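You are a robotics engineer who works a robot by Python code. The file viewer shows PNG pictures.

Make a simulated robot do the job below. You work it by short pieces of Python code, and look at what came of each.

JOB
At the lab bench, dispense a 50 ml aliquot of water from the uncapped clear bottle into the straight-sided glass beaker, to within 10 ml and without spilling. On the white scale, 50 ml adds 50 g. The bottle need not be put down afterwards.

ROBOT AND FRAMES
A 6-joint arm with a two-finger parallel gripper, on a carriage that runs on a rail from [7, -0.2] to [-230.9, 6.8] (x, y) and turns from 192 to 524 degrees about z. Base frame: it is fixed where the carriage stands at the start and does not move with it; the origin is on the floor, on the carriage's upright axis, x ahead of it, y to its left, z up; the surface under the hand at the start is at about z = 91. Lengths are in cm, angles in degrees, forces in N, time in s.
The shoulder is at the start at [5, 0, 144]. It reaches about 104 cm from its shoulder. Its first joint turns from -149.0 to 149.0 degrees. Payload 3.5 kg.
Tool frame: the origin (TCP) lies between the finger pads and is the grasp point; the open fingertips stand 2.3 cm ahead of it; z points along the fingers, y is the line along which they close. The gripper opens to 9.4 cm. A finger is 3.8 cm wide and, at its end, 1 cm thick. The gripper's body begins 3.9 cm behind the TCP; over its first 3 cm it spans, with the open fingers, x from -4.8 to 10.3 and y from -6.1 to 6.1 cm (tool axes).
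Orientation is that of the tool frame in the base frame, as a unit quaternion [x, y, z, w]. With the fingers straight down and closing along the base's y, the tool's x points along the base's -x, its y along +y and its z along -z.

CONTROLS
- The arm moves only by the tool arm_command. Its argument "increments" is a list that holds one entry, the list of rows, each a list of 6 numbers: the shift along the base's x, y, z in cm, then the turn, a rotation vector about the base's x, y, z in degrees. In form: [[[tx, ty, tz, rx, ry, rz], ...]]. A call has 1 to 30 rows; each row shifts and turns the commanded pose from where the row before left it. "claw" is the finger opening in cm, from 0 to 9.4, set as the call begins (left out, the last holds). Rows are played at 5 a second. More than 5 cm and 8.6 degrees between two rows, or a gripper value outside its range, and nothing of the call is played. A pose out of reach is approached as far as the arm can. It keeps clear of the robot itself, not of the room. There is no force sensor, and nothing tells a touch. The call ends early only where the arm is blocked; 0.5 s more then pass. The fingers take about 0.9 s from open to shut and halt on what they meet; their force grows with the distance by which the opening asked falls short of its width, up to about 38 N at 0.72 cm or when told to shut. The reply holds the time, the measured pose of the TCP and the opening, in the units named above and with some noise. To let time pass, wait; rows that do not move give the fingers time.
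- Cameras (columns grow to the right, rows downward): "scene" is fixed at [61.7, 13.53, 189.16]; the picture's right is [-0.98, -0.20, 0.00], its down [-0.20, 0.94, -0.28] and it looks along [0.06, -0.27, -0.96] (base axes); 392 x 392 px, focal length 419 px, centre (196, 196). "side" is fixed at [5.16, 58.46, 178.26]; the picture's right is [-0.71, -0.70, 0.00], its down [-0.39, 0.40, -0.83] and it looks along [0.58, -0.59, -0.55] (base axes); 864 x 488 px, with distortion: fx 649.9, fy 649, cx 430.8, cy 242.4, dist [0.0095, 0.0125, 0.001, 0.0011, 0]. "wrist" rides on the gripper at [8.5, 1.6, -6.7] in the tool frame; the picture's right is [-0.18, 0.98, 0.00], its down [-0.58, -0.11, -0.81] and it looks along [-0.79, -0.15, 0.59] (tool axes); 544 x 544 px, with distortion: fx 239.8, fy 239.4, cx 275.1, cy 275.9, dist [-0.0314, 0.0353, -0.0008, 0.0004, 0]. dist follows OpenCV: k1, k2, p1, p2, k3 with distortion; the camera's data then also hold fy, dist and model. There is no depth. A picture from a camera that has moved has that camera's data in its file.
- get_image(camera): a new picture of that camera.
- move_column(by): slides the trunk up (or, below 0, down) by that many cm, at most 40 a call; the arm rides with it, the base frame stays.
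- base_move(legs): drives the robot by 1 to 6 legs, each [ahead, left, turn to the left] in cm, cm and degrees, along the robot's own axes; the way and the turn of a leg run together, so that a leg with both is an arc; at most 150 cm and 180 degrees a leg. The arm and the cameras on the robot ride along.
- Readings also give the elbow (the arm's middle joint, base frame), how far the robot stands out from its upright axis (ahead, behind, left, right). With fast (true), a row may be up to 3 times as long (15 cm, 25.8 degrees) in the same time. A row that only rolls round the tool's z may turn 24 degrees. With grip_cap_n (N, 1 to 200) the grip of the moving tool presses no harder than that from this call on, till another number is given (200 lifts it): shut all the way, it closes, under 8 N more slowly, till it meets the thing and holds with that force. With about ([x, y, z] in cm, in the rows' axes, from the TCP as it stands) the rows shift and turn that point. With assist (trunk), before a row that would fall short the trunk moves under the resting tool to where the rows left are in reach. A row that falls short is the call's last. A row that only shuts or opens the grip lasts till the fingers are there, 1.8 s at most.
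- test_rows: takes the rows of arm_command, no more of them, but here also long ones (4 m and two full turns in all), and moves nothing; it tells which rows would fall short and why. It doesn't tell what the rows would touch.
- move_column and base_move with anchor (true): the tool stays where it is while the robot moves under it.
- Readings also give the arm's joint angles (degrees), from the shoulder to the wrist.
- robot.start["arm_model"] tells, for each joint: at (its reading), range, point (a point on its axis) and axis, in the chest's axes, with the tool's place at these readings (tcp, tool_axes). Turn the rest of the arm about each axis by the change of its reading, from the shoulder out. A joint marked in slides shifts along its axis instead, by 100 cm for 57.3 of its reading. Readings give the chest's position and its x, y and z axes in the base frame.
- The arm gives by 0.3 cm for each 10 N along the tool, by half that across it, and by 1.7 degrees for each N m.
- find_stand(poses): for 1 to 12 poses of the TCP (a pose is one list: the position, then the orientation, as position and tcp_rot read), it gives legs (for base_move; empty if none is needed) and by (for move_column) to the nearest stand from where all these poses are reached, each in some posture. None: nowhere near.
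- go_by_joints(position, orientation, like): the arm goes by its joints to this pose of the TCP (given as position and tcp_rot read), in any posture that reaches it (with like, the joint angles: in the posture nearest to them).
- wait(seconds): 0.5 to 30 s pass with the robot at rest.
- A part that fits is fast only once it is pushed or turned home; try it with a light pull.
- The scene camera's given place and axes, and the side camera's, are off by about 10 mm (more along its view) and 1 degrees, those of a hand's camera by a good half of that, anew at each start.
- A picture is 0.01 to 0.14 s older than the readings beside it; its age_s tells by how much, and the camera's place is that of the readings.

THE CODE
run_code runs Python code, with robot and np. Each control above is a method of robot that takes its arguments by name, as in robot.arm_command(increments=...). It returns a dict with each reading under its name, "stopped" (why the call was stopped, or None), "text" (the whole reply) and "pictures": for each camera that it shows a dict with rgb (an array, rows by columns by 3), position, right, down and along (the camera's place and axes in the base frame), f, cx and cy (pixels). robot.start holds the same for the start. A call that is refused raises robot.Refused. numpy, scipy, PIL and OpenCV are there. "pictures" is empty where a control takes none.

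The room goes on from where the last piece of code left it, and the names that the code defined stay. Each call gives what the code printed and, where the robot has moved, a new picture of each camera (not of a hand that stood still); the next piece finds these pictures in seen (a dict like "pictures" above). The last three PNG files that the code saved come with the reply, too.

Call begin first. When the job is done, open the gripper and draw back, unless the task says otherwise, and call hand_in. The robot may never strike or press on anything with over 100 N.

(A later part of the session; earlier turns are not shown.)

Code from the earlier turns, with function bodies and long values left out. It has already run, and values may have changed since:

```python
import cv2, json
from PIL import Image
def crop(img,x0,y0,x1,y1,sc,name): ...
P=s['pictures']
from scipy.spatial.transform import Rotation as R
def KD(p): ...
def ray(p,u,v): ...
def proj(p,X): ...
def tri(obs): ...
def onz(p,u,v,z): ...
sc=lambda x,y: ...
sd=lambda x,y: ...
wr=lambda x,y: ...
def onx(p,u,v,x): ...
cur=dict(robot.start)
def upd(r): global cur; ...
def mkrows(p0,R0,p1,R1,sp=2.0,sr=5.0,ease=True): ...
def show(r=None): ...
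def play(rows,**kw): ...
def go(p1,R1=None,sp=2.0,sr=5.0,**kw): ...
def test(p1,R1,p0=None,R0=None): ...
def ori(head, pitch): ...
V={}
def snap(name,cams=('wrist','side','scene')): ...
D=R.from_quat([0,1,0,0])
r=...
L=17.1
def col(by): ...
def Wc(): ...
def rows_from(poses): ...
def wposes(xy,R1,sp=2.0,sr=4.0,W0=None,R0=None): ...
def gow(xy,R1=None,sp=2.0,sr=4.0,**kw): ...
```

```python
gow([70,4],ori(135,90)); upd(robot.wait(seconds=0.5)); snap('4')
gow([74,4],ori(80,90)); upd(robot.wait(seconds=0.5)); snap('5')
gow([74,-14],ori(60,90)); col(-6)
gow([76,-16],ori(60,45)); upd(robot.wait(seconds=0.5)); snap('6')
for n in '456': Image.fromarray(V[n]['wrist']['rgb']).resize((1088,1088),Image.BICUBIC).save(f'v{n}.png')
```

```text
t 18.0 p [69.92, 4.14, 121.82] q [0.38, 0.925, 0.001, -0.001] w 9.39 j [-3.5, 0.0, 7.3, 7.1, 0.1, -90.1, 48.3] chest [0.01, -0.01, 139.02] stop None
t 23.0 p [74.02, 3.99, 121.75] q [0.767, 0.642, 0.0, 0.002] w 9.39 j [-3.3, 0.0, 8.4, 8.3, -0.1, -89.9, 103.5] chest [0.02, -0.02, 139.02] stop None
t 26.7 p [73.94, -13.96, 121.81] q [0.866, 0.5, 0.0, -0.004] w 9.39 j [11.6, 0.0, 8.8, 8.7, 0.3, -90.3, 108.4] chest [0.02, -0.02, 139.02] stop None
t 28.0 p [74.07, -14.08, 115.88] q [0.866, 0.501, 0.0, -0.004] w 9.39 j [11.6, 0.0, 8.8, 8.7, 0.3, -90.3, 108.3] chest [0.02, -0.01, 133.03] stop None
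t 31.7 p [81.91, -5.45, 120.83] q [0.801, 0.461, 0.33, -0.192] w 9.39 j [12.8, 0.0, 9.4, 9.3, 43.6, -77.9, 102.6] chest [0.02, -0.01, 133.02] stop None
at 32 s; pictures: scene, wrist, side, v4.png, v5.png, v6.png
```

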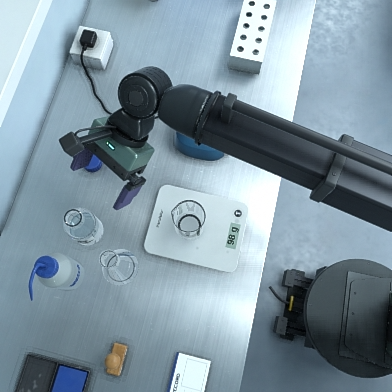

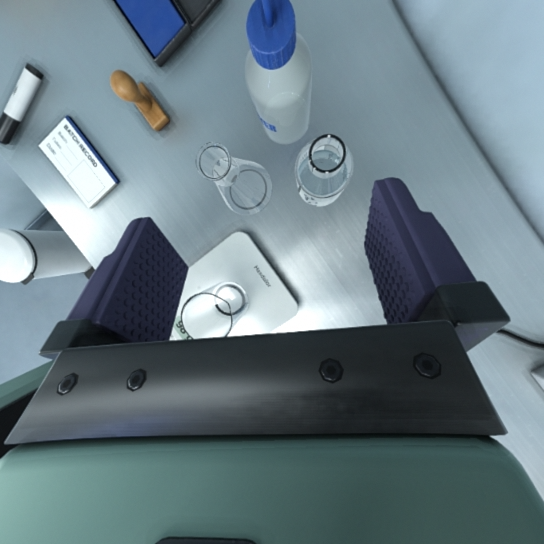

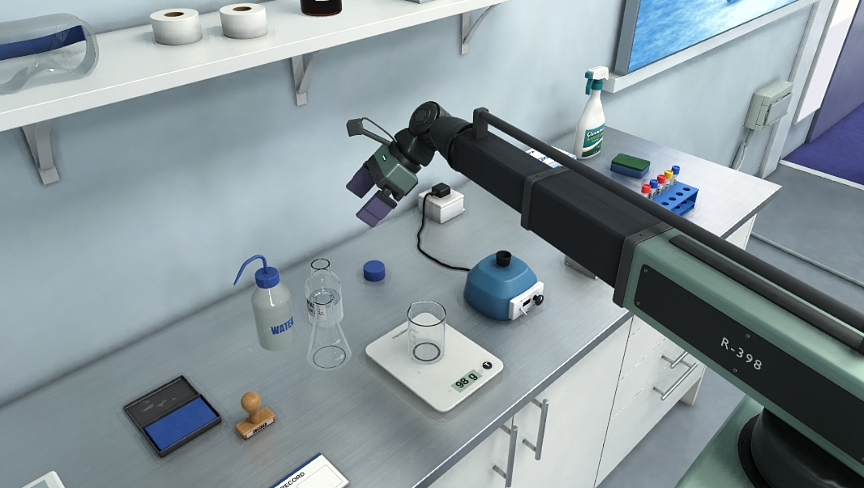

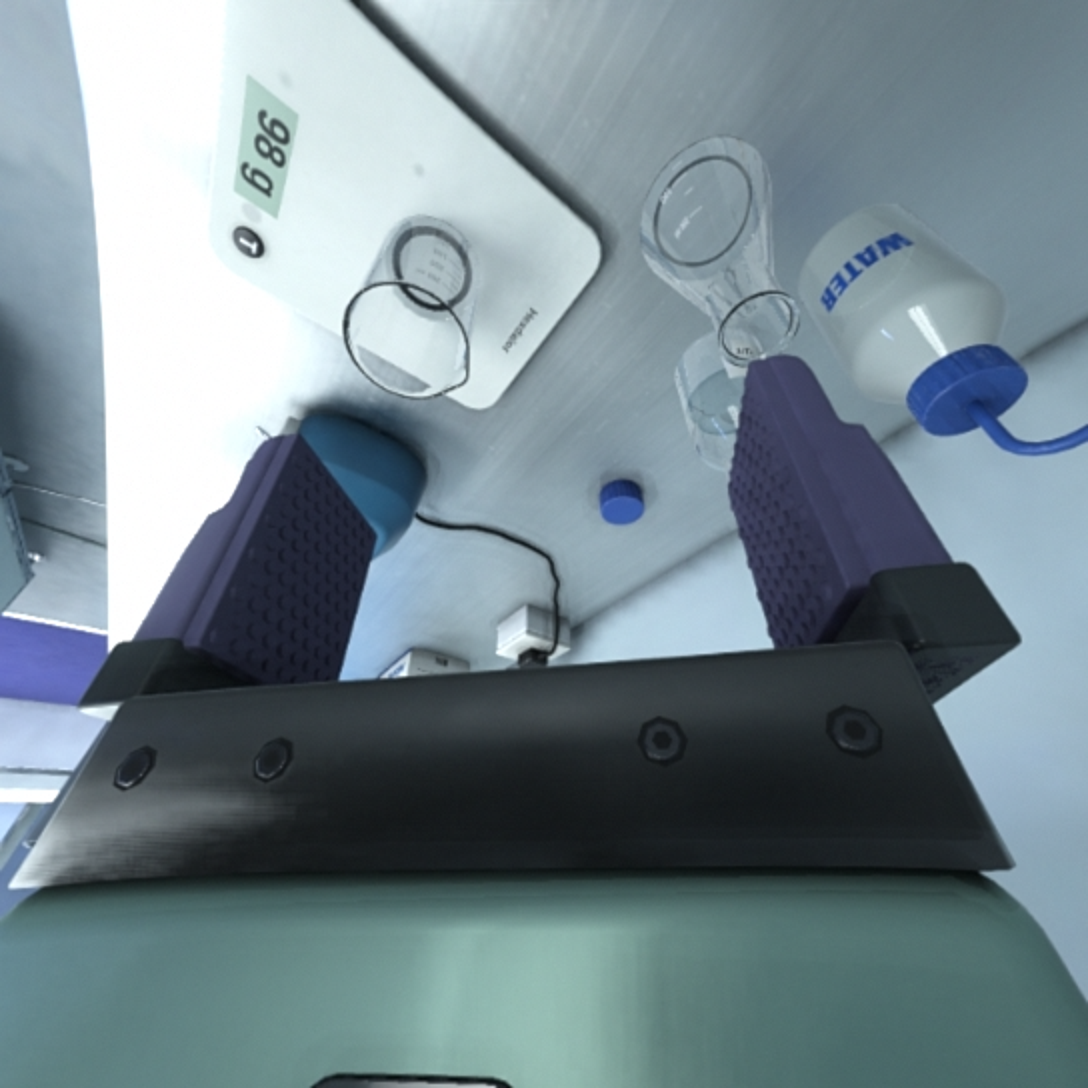

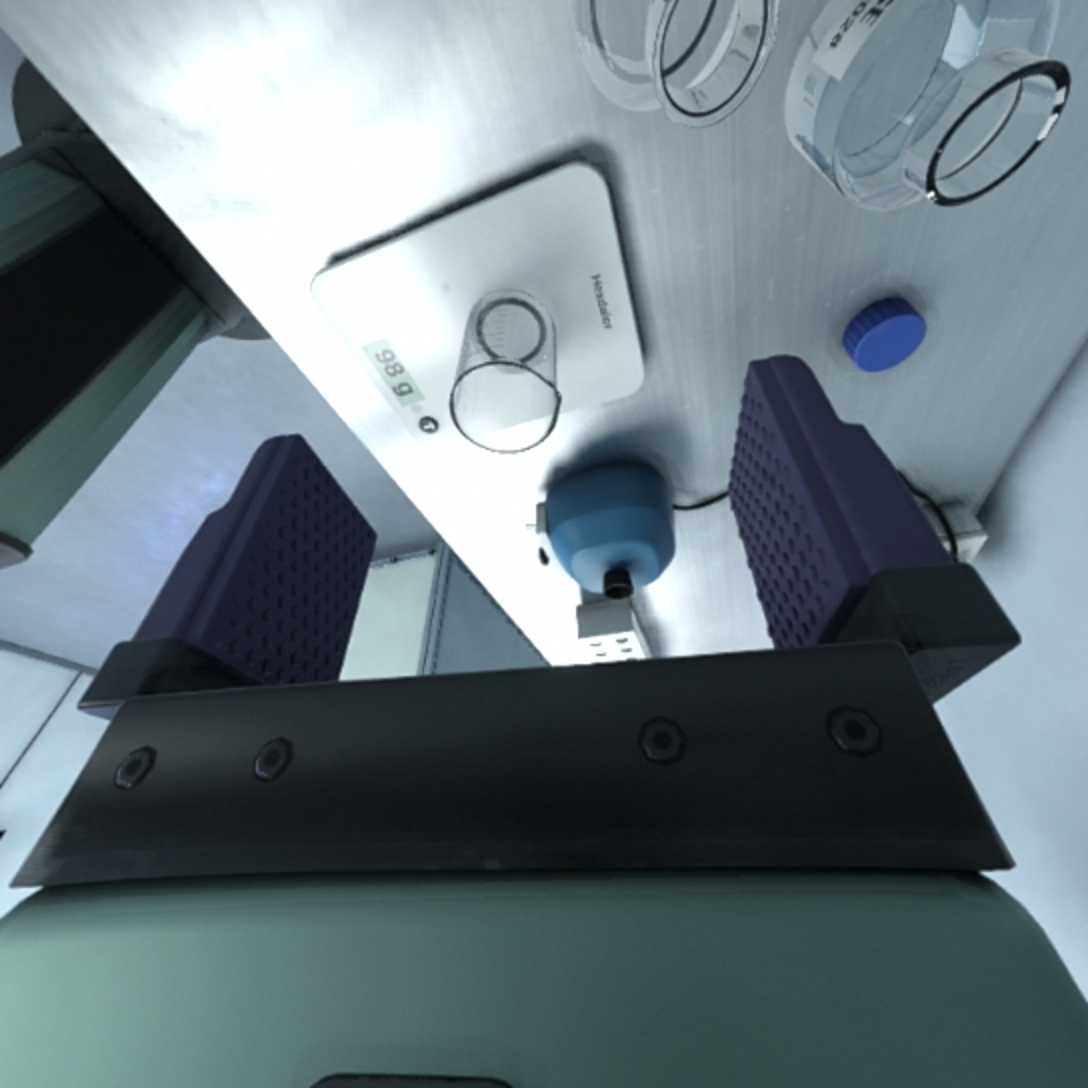

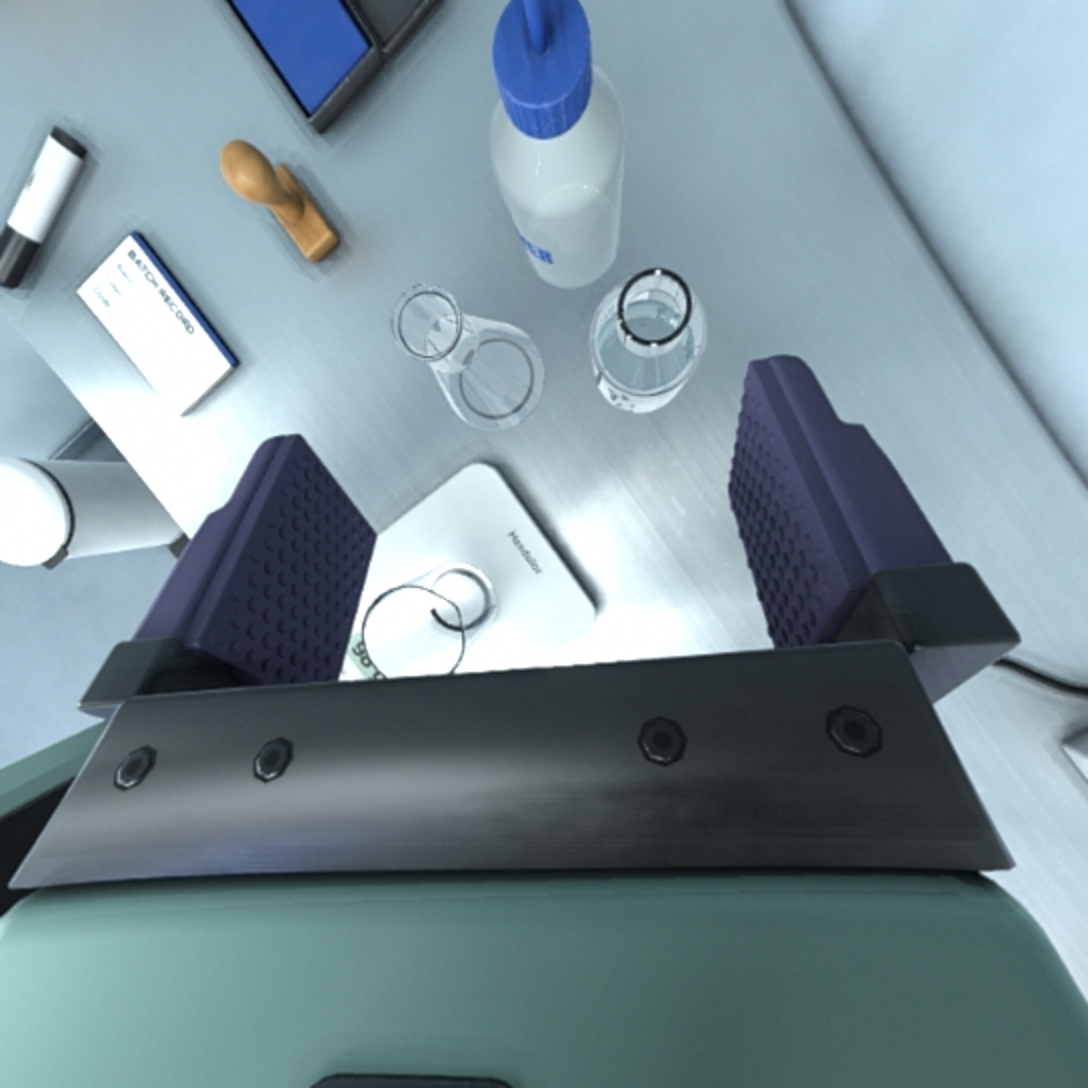

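```python
from scipy.optimize import least_squares
from scipy.ndimage import map_coordinates, gaussian_filter
def adj(p,x):
    M=np.array([p['right'],p['down'],p['along']],float)
    U,_,Vt=np.linalg.svd(M);M=U@Vt
    q=dict(p);q['position']=np.array(p['position'])+x[:3]@M
    M2=R.from_rotvec(np.radians(x[3:6])).as_matrix()@M
    q['right'],q['down'],q['along']=M2;return q
def h(n,x,y): return (n,'wrist',x/2,y/2)
s_=lambda x,y:('0','scene',10+x/4,130+y/4)
d_=lambda x,y:('0','side',220+x/3.5,230+y/3.5)
w_=lambda x,y:('0','wrist',300+x/3.5,y/3.5)
pts={
'T':[w_(162,22),h('1',377,37),h('4',248,242),h('5',429,424),s_(911,333),d_(935,472)],
'spot':[w_(421,260),h('1',593,184),h('4',418,170),h('5',446,286),s_(749,472),d_(697,499)],
'mouth':[h('1',645,575),h('2',608,440),h('3',584,497),h('6',654,306),s_(251,350),d_(351,118)],
'rim':[h('1',521,319),h('4',406,340),h('5',505,405),h('6',414,633),s_(716,344),d_(724,292)],
'bbot':[w_(273,374),h('1',527,249),h('4',432,268),h('5',511,331),h('6',461,599),s_(718,381),d_(722,426)],
'fbot':[w_(472,604),h('1',701,379),h('2',688,155),h('3',710,316),h('4',704,211),h('6',496,378),s_(444,550),d_(383,443)],
'frim':[w_(604,788),h('2',742,262),h('4',758,327),h('6',428,323),s_(395,515),d_(363,239)],
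'cap':[w_(47,862),h('1',487,526),h('2',414,415),h('3',371,363),h('4',621,506),h('5',890,343),s_(323,121),d_(540,129)],
'knob':[h('1',1028,325),h('3',962,405),h('6',246,167),d_(108,603)],
'vtop':[h('1',163,413),h('5',618,589),('0','scene',205,114),d_(993,88),('0','wrist',216,183)],
'wcap':[h('3',696,571),h('4',967,401),h('6',538,42),s_(143,545),d_(163,152)],
}
names=list(pts); ci={'wrist':0,'scene':6,'side':12}
x0=np.r_[np.zeros(18),np.concatenate([tri([(V[n][c],u,v) for n,c,u,v in pts[k]])[0] for k in names])]
def res(x):
    r=[]
    for i,k in enumerate(names):
        for n,c,u,v in pts[k]:
            r+=list(proj(adj(V[n][c],x[ci[c]:ci[c]+6]),x[18+3*i:21+3*i])[0]-[u,v])
    return np.r_[r,x[:6]/0.6,x[6:18]/1.0]
o=least_squares(res,x0,loss='soft_l1');CX=o.x[:18]
print(CX.reshape(3,6).round(2),np.sqrt(np.mean(o.fun**2)))
PT={k:o.x[18+3*i:21+3*i] for i,k in enumerate(names)}
for k in PT: print(k,PT[k].round(2))
def cam(n,c): return adj(V[n][c],CX[ci[c]:ci[c]+6])
```

```text
[[ 0.45 -0.17  1.08  0.38 -0.2   0.16]
 [-0.06  0.4   0.77 -0.06  0.18  0.31]
 [ 0.48  0.34  0.08  0.13 -0.36  0.26]] 0.514719721135975
T [ 57.32 -11.44  93.1 ]
spot [64.91 -1.52 92.94]
mouth [ 90.58  -0.28 104.74]
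rim [ 67.68  -6.22 101.88]
bbot [67.73 -6.23 92.76]
fbot [81.19  6.38 91.05]
frim [ 81.15   6.35 105.32]
cap [ 94.5  -16.78  93.56]
knob [76.73 25.48 97.05]
vtop [ 69.21 -30.04 102.56]
wcap [ 92.12  10.44 107.22]
at 32 s; pictures: none, as the robot has not moved
```

```python
def circ(c,r,n=90,Rm=None):
    a=np.linspace(0,2*np.pi,n,endpoint=False);q=np.c_[r*np.cos(a),r*np.sin(a),0*a]
    if Rm is not None:q=Rm.apply(q)
    return np.array(c)+q
def gray(p): return gaussian_filter(np.asarray(p['rgb'],float).mean(2),0.5)
def dark(p,X):
    uv=proj(p,X)-0.5;g=gray(p);return map_coordinates(g,[uv[:,1],uv[:,0]],order=1,mode='nearest').mean()
for k,vs,rr in [('mouth','2365',np.arange(1.2,2.2,.1)),('rim','0145',np.arange(2.8,3.8,.1)),('frim','246',np.arange(1.3,2.3,.1))]:
    print(k,[(round(r,1),int(np.mean([dark(cam(n,'wrist'),circ(PT[k],r)) for n in vs]))) for r in rr])
def overlay(p,curves,box,sc,color=(255,0,0)):
    x0,y0,x1,y1=box
    im=np.array(Image.fromarray(np.asarray(p['rgb']).astype(np.uint8)).crop(box).resize((int((x1-x0)*sc),int((y1-y0)*sc)),Image.BICUBIC))
    for X in curves:
        for u,v in (proj(p,X)-[x0,y0])*sc: cv2.circle(im,(int(u),int(v)),1,color,-1)
    return im
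bx,by=PT['mouth'][:2]
prof=[(91.0,3.1),(96.5,3.0),(100,3.1),(102.5,1.7),(104.74,1.6)]
cs=[circ([bx,by,z],r,30) for z,r in prof]
ims=[]
for n,c in [('1','wrist'),('2','wrist'),('3','wrist'),('0','side'),('0','scene'),('6','wrist')]:
    p=cam(n,c);u,v=proj(p,[bx,by,98])[0].astype(int)
    ims.append(overlay(p,cs,(u-35,v-55,u+35,v+55),6))
Image.fromarray(np.vstack([np.hstack(ims[:3]),np.hstack(ims[3:])])).save('a.png')
```

```text
mouth [(np.float64(1.2), 153), (np.float64(1.3), 150), (np.float64(1.4), 140), (np.float64(1.5), 119), (np.float64(1.6), 92), (np.float64(1.7), 87), (np.float64(1.8), 104), (np.float64(1.9), 131), (np.float64(2.0), 145), (np.float64(2.1), 149), (np.float64(2.2), 150)]
rim [(np.float64(2.8), 198), (np.float64(2.9), 198), (np.float64(3.0), 193), (np.float64(3.1), 180), (np.float64(3.2), 165), (np.float64(3.3), 162), (np.float64(3.4), 166), (np.float64(3.5), 172), (np.float64(3.6), 176), (np.float64(3.7), 180)]
frim [(np.float64(1.3), 164), (np.float64(1.4), 158), (np.float64(1.5), 149), (np.float64(1.6), 139), (np.float64(1.7), 142), (np.float64(1.8), 152), (np.float64(1.9), 153), (np.float64(2.0), 153), (np.float64(2.1), 155), (np.float64(2.2), 156)]
at 32 s; pictures: a.png
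```

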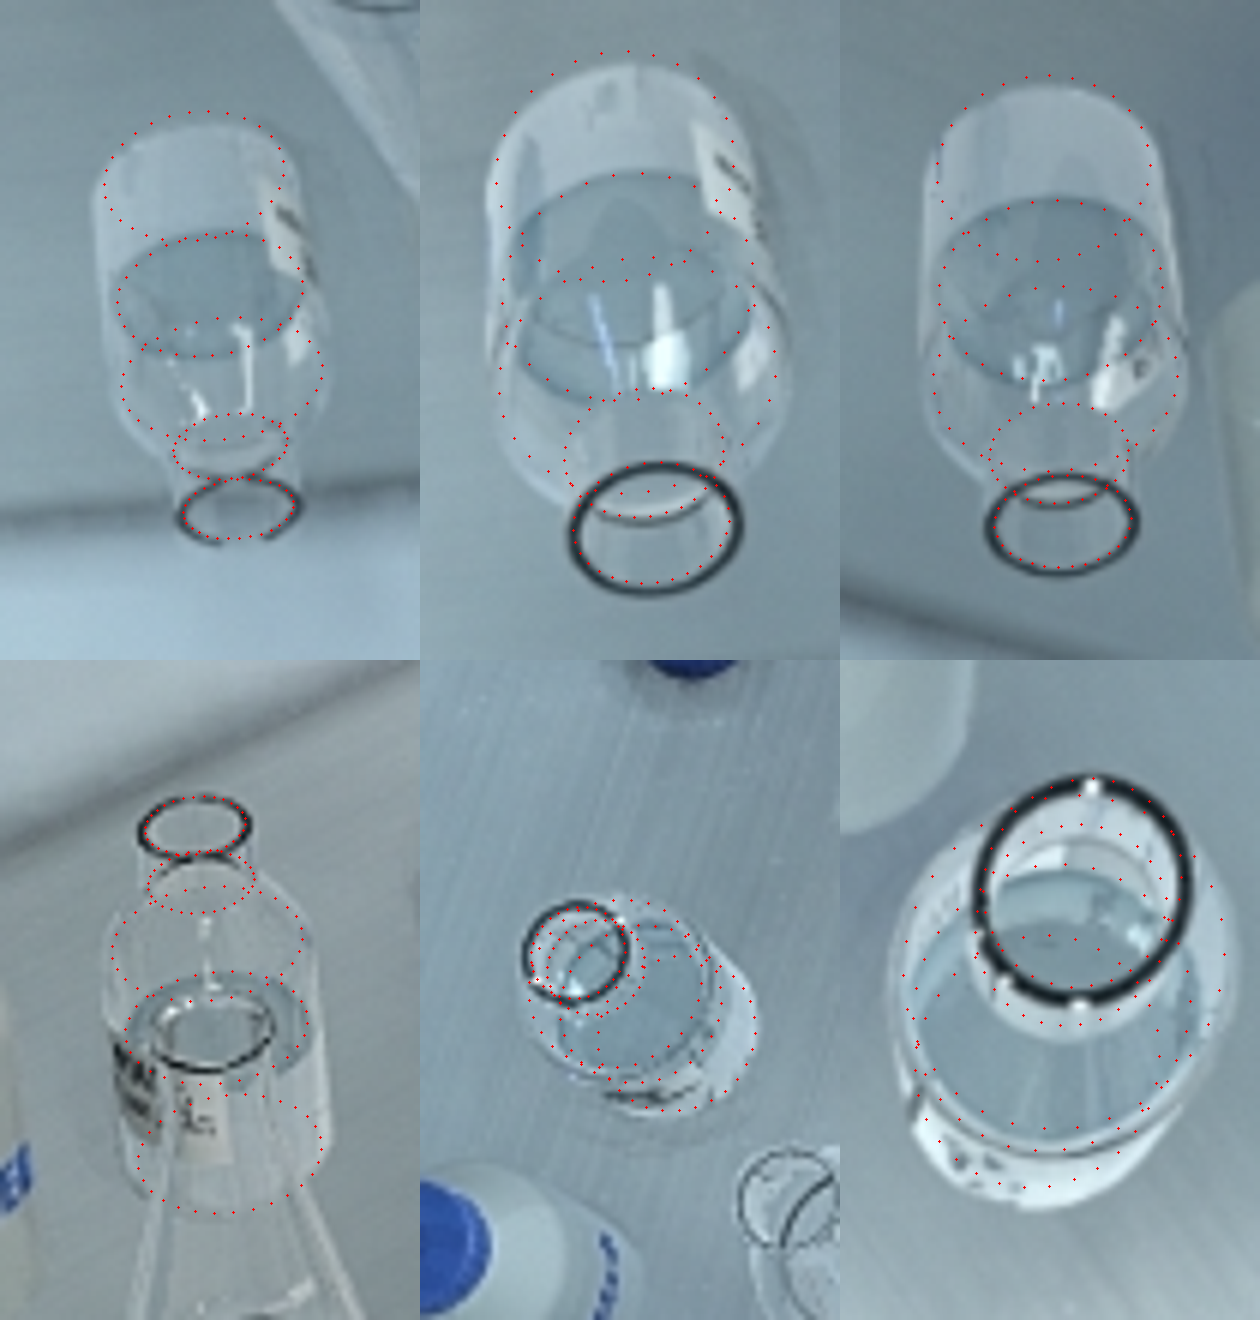

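```python
fing=[([1.9,-4.7,2.3],(299,435)),([-1.9,-4.7,2.3],(376,535)),([1.9,4.7,2.3],(750,362)),([-1.9,4.7,2.3],(729,490))]
def t2b(n,X): return V[n]['p']+R.from_quat(V[n]['q']).apply(X)
for X,uv in fing: print(uv,proj(V['1']['wrist'],t2b('1',X))*2,proj(cam('1','wrist'),t2b('1',X))*2)
def box(lo,hi,n=14):
    out=[]
    for ax in range(3):
        o=[a for a in range(3) if a!=ax]
        for i in (lo,hi):
            for j in (lo,hi):
                q=np.zeros((n,3));q[:,ax]=np.linspace(lo[ax],hi[ax],n);q[:,o[0]]=i[o[0]];q[:,o[1]]=j[o[1]];out.append(q)
    return np.vstack(out)
hand=np.vstack([box([-2.4,-4.7,-9],[2.4,4.7,-3.9]),box([-1.9,4.7,-2.5],[1.9,6.1,2.3],8),box([-1.9,-6.1,-2.5],[1.9,-4.7,2.3],8),box([7.5,0.3,-8.5],[10.3,3,-5.8],6)])
def armT(Wp,X):
    sh=np.array([5,0,Wp[2]]);d=Wp-sh;r=np.linalg.norm(d);d/=r;l=np.array([-d[1],d[0],0])
    return Wp+np.outer(X[:,0],d)+np.outer(X[:,1],l)+np.outer(X[:,2],[0,0,1])
def armpts(Wp):
    r=np.linalg.norm(Wp[:2]-[5,0]);e=(r-40)/2
    return armT(Wp,np.vstack([box([-11-e,-3.3,-4.2],[-10,3.3,4.2],25),box([-12-2*e,-4.3,-5.2],[-12-e,4.3,5.2],25),box([-r,-5.3,-6.2],[-13-2*e,5.3,6.2],25)]))
n='6';Wp=t2b(n,[0,0,-17.1])
Image.fromarray(overlay(cam(n,'side'),[t2b(n,hand),armpts(Wp)],(330,80,730,360),3)).save('a.png')
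Image.fromarray(overlay(cam(n,'scene'),[t2b(n,hand),armpts(Wp)],(40,50,392,250),3.5)).save('b.png')
n='5';Wp=t2b(n,[0,0,-17.1]);u,v=proj(cam(n,'side'),V[n]['p'])[0].astype(int)
a=overlay(cam(n,'side'),[t2b(n,hand)],(u-70,v-110,u+70,v+40),5)
n='4';Wp=t2b(n,[0,0,-17.1]);u,v=proj(cam(n,'side'),V[n]['p'])[0].astype(int)
b=overlay(cam(n,'side'),[t2b(n,hand)],(u-70,v-110,u+70,v+40),5)
Image.fromarray(np.hstack([a,b])).save('c.png')
```

```text
(299, 435) [[346.0596489  438.05800482]] [[302.39359107 429.63057002]]
(376, 535) [[411.09374566 534.54667529]] [[382.23259056 535.40607957]]
(750, 362) [[755.78392808 374.61636498]] [[756.01147674 359.21983521]]
(729, 490) [[734.23314918 496.00520506]] [[731.51651607 494.91307078]]
at 32 s; pictures: a.png, b.png, c.png
```

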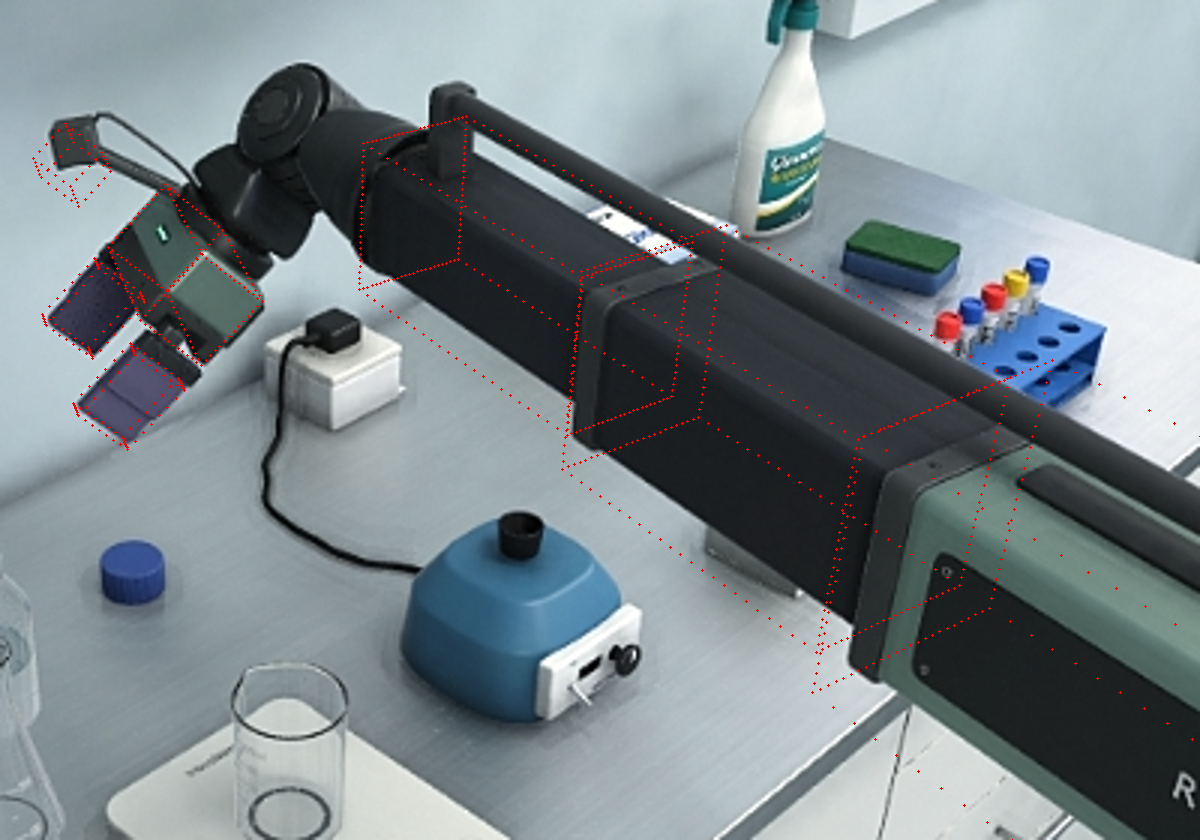

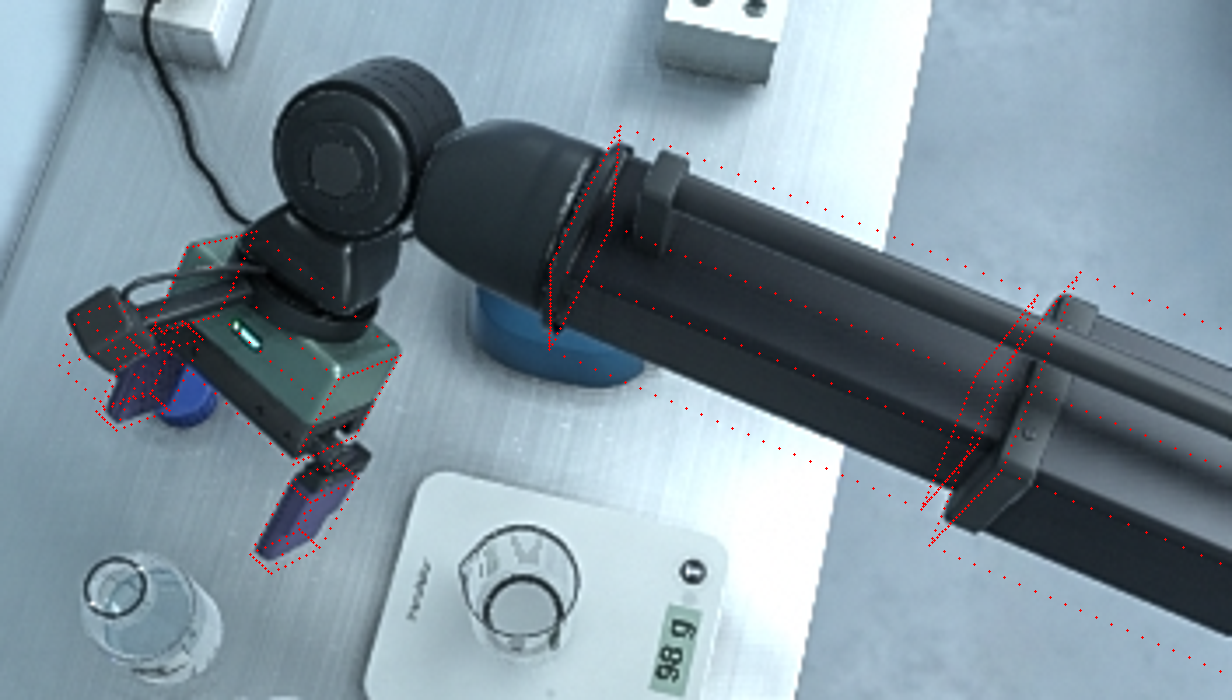

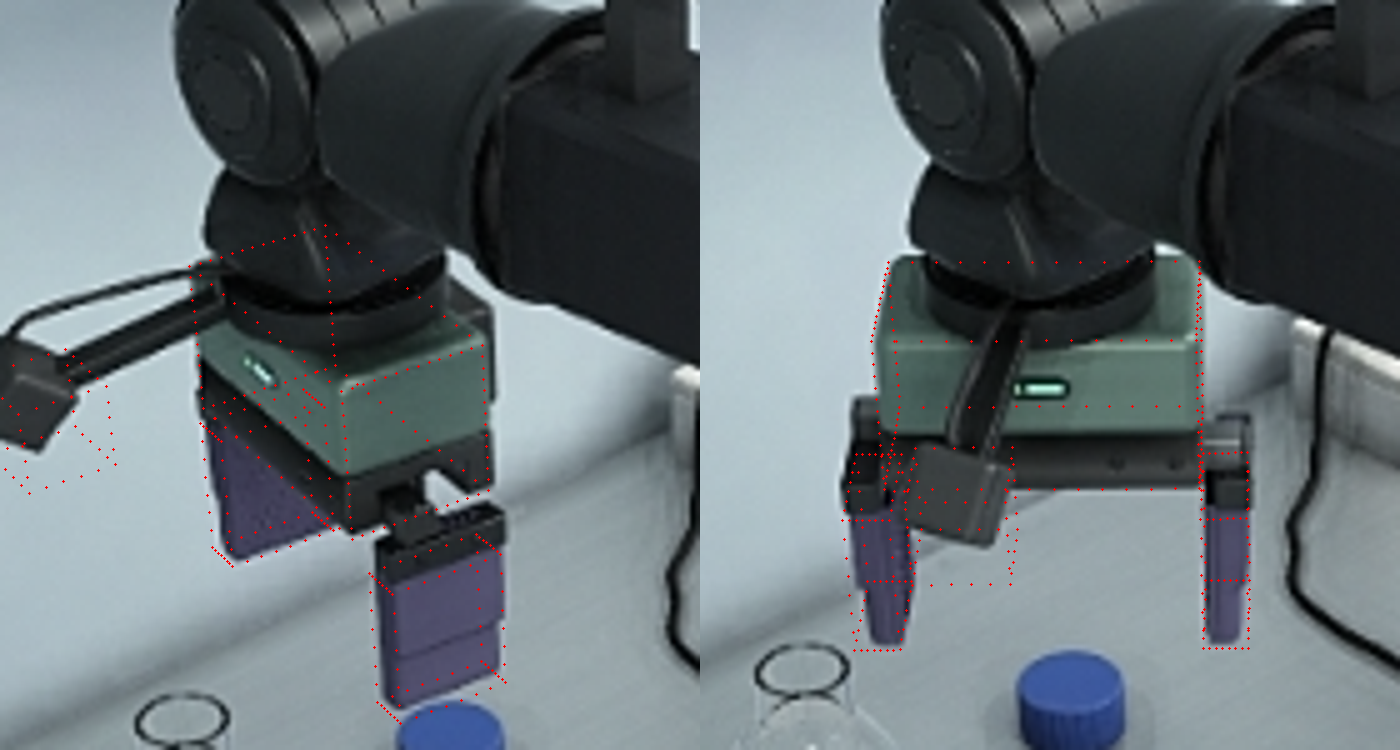

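```python
B=np.array([90.58,-0.28]);HG,TH,DD,ZG=70,35,0.8,98.7
dirG=np.array([np.cos(np.radians(HG)),np.sin(np.radians(HG))]);RG=ori(HG,TH)
tcpG=np.r_[B-DD*dirG,ZG];WG=tcpG-L*RG.apply([0,0,1]);print(WG)
Wpre=WG[:2]-7.5*dirG
print(robot.test_rows(increments=[rows_from(wposes(Wpre,RG))])['text'])
gow(Wpre,RG); col(-17); snap('7'); print(Wc())
```

```text
[ 85.51553674 -14.19449844 108.50815706]
every row is in reach
t 33.9 p [87.73, -8.25, 123.33] q [0.728, 0.508, 0.379, -0.262] w 9.39 j [15.3, 0.0, 11.7, 11.6, 54.7, -85.8, 92.7] chest [0.02, 0.04, 133.23] stop None
t 36.2 p [87.79, -8.06, 106.08] q [0.728, 0.507, 0.38, -0.262] w 9.39 j [15.3, 0.0, 11.7, 11.6, 54.9, -85.7, 92.7] chest [-0.0, 0.0, 115.84] stop None
[ 82.87221347 -21.17113364 115.89445619]
at 36 s; pictures: scene, wrist, side
```

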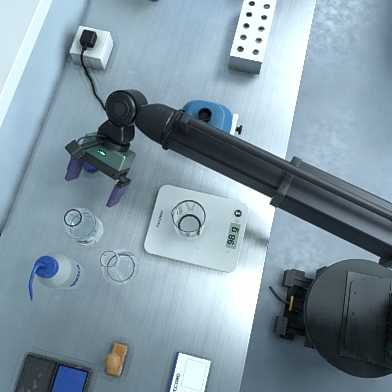

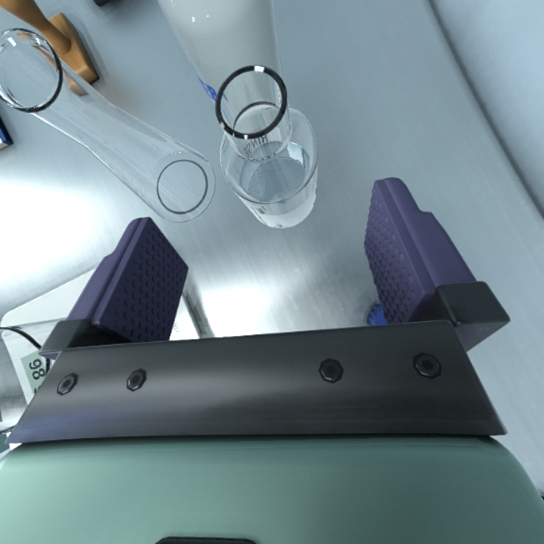

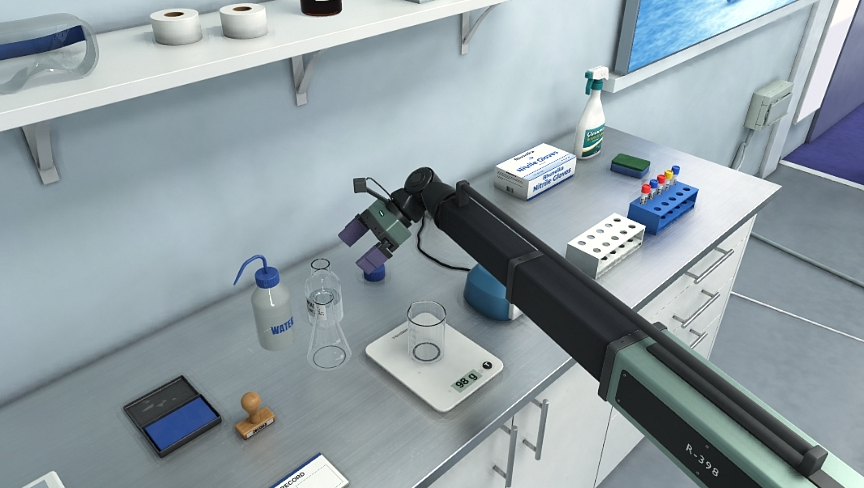

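```python
col(WG[2]-cur['chest position'][2]); upd(robot.wait(seconds=0.5)); snap('8')
prof=[(91.2,3.4),(96.5,3.1),(99.7,3.45),(102.4,1.8),(104.74,1.66)]
cs=[circ([B[0],B[1],z],r,50) for z,r in prof]
a=overlay(cam('7','wrist'),cs,(170,30,370,250),4);b=overlay(cam('8','wrist'),cs,(150,0,370,220),4)
Image.fromarray(np.hstack([a,b])).save('a.png')
```

```text
t 37.3 p [87.85, -8.12, 98.71] q [0.728, 0.507, 0.38, -0.262] w 9.39 j [15.3, 0.0, 11.7, 11.6, 54.9, -85.7, 92.7] chest [0.0, 0.01, 108.6] stop None
at 38 s; pictures: scene, wrist, side, a.png
```

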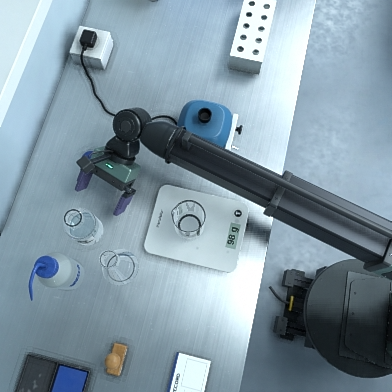

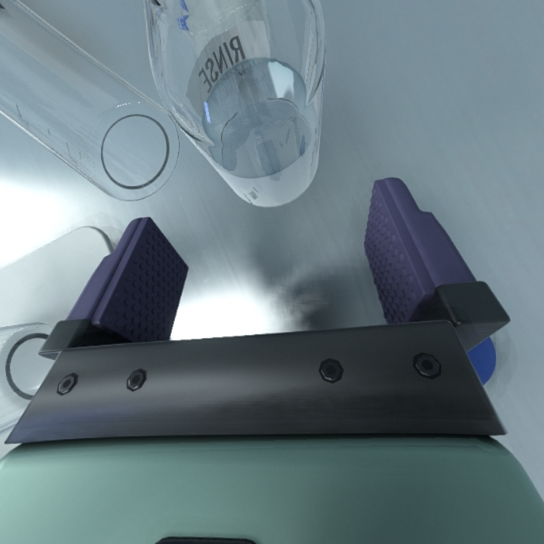

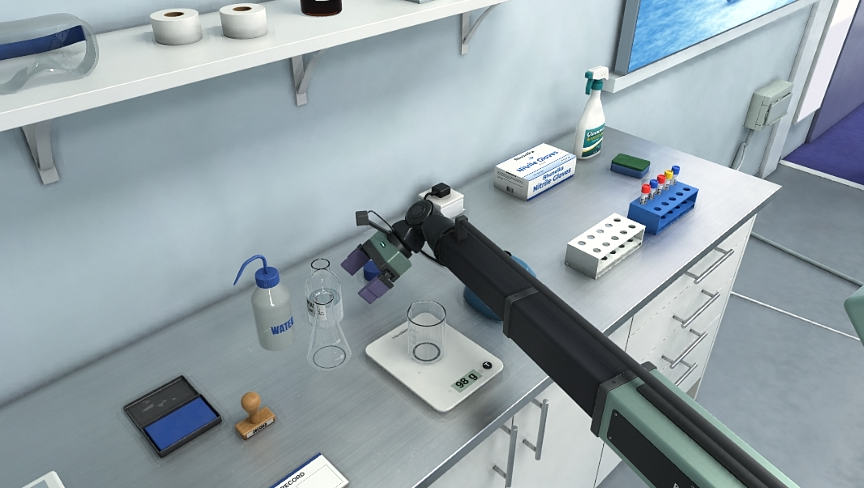

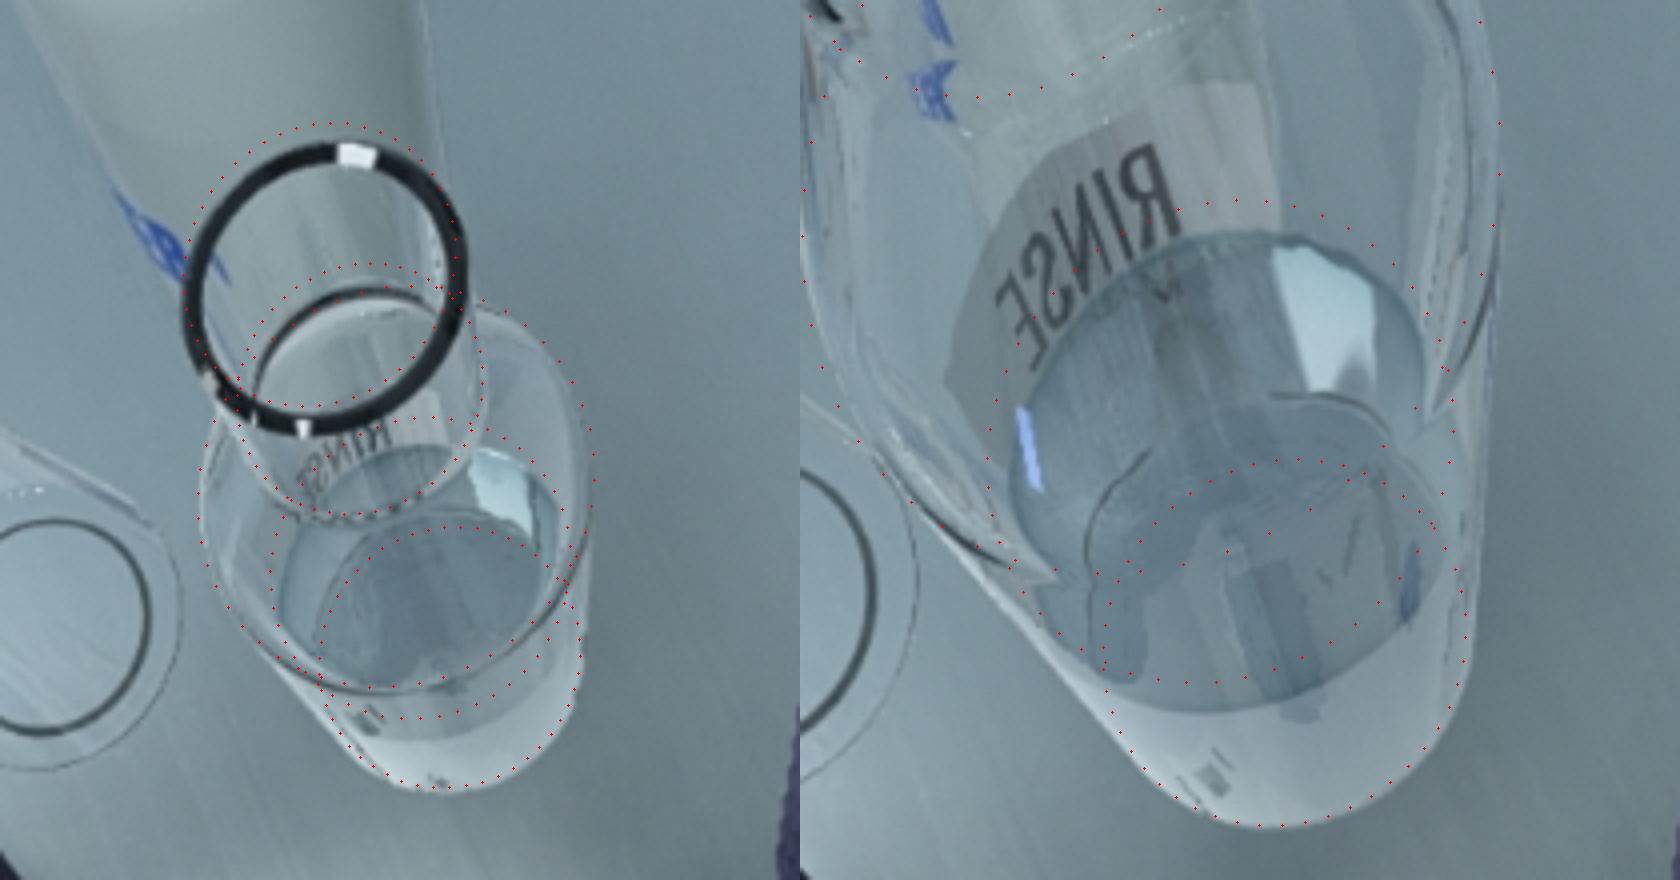

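```python
gow(WG[:2]-2.2*dirG,RG,sp=0.8); upd(robot.wait(seconds=0.5)); snap('9')
n='9'
a=overlay(cam(n,'side'),[],(260,220,540,400),4);Image.fromarray(a).save('a.png')
a=overlay(cam(n,'scene'),[],(30,130,230,300),5);Image.fromarray(a).save('b.png')
a=overlay(cam(n,'wrist'),cs,(0,0,544,400),2);Image.fromarray(a).save('c.png')
```

```text
t 40.1 p [89.68, -3.14, 98.86] q [0.727, 0.509, 0.378, -0.264] w 9.39 j [11.6, 0.0, 11.9, 11.8, 54.7, -83.1, 94.8] chest [0.02, -0.0, 108.77] stop None
at 41 s; pictures: scene, wrist, side, a.png, b.png, c.png
```

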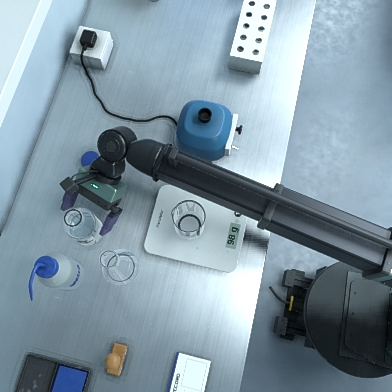

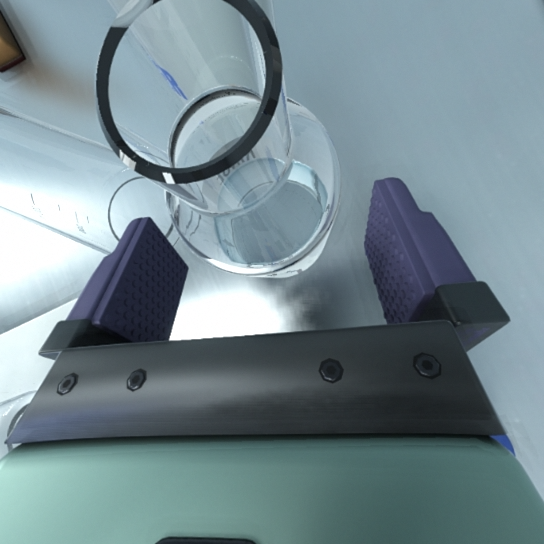

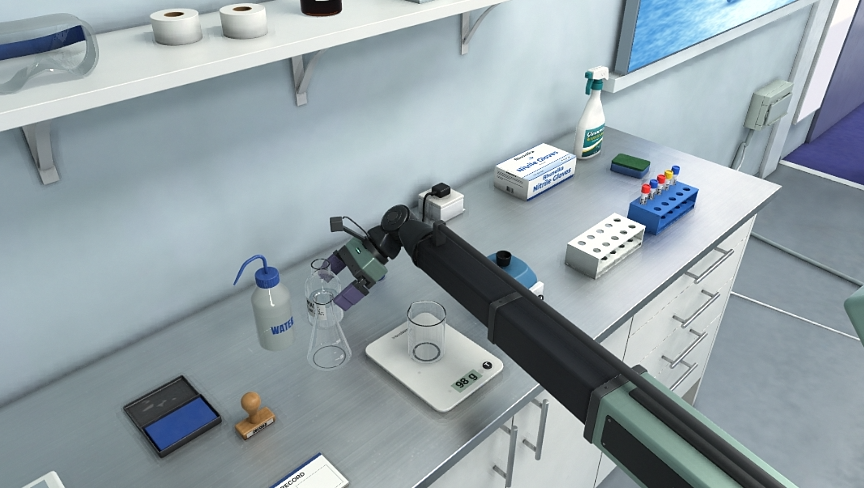

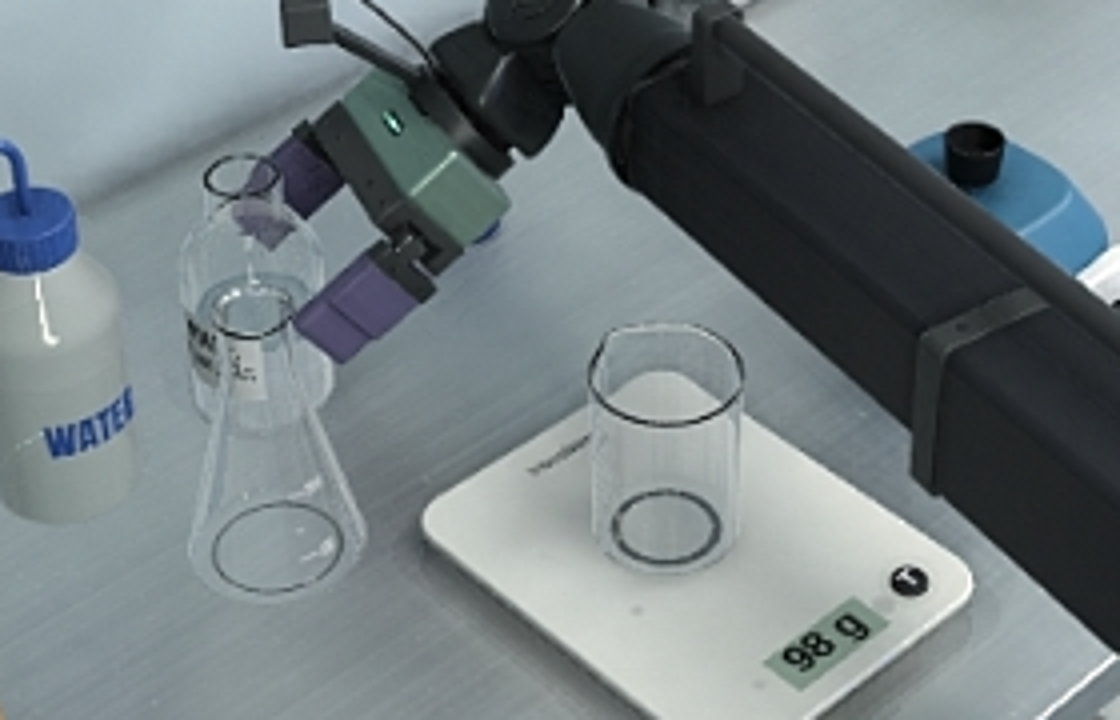

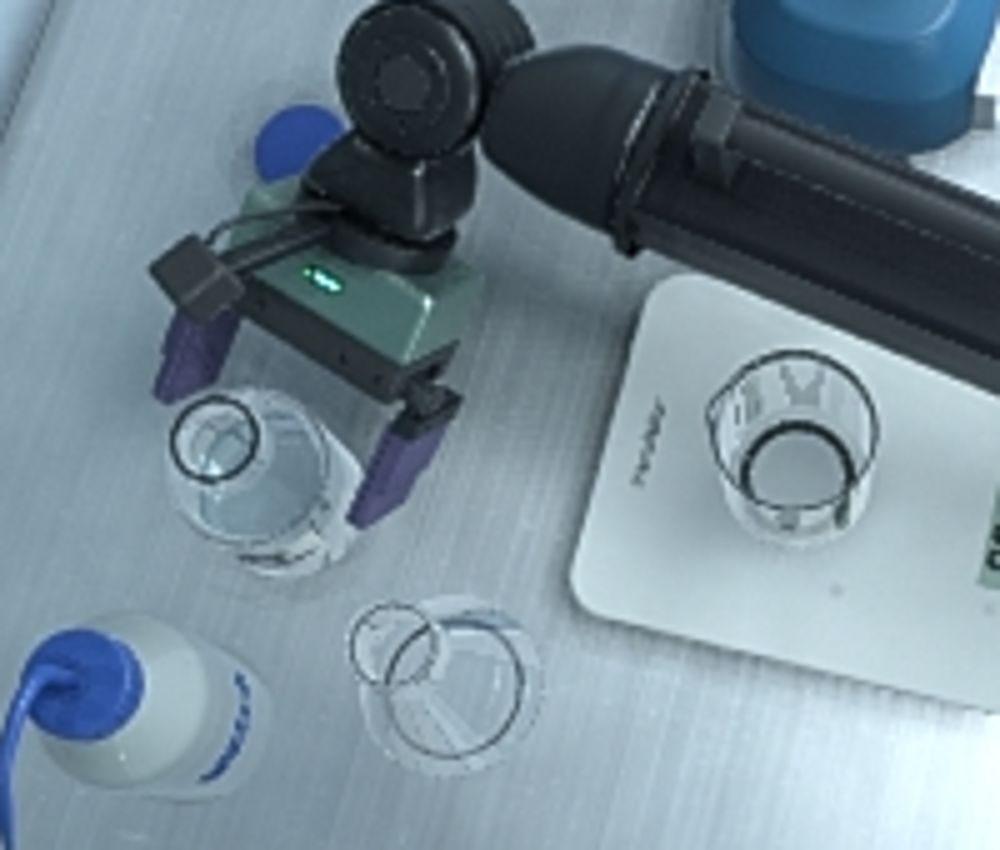

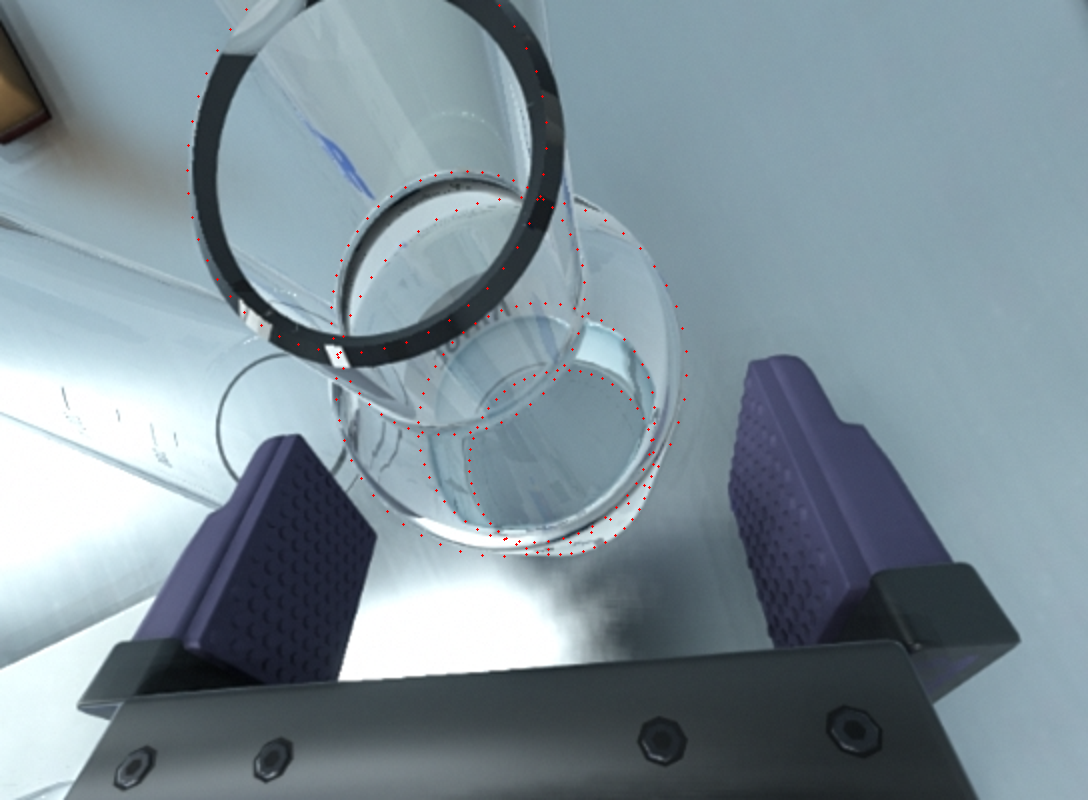

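```python
col(-0.4)
gow(WG[:2],RG,sp=0.6); upd(robot.wait(seconds=0.5)); snap('10')
Z=[[0,0,0,0,0,0]]
show(play(Z*4,claw=7.6))
show(play(Z*8,claw=0,grip_cap_n=12))
show(play(Z*5,claw=0,grip_cap_n=32)); snap('11')
a=overlay(cam('10','wrist'),cs,(0,0,544,400),2);b=overlay(cam('11','wrist'),cs,(0,0,544,400),2);Image.fromarray(np.vstack([a,b])).save('c.png')
a=overlay(cam('11','side'),[],(260,220,540,400),4);Image.fromarray(a).save('a.png')
```

```text
t 41.2 p [89.58, -3.2, 98.34] q [0.726, 0.508, 0.379, -0.266] w 9.39 j [11.6, 0.0, 11.9, 11.8, 54.9, -83.1, 94.8] chest [-0.08, 0.01, 108.34] stop None
t 42.7 p [90.29, -1.05, 98.5] q [0.726, 0.508, 0.379, -0.266] w 9.39 j [10.0, 0.0, 12.0, 11.9, 54.7, -81.8, 95.7] chest [-0.09, 0.01, 108.37] stop None
t 44.6 p [90.29, -1.06, 98.51] q [0.726, 0.508, 0.379, -0.266] w 7.6 j [10.1, 0.0, 12.0, 11.9, 54.7, -81.8, 95.7] chest [-0.09, 0.01, 108.37] stop None
t 47.0 p [90.3, -1.07, 98.51] q [0.727, 0.508, 0.379, -0.265] w 6.97 j [10.1, 0.0, 12.0, 11.9, 54.7, -81.8, 95.7] chest [-0.09, 0.01, 108.37] stop None
t 48.1 p [90.3, -1.07, 98.51] q [0.727, 0.508, 0.379, -0.265] w 6.96 j [10.1, 0.0, 12.0, 11.9, 54.7, -81.8, 95.7] chest [-0.09, 0.01, 108.37] stop None
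at 48 s; pictures: scene, wrist, side, c.png, a.png
```

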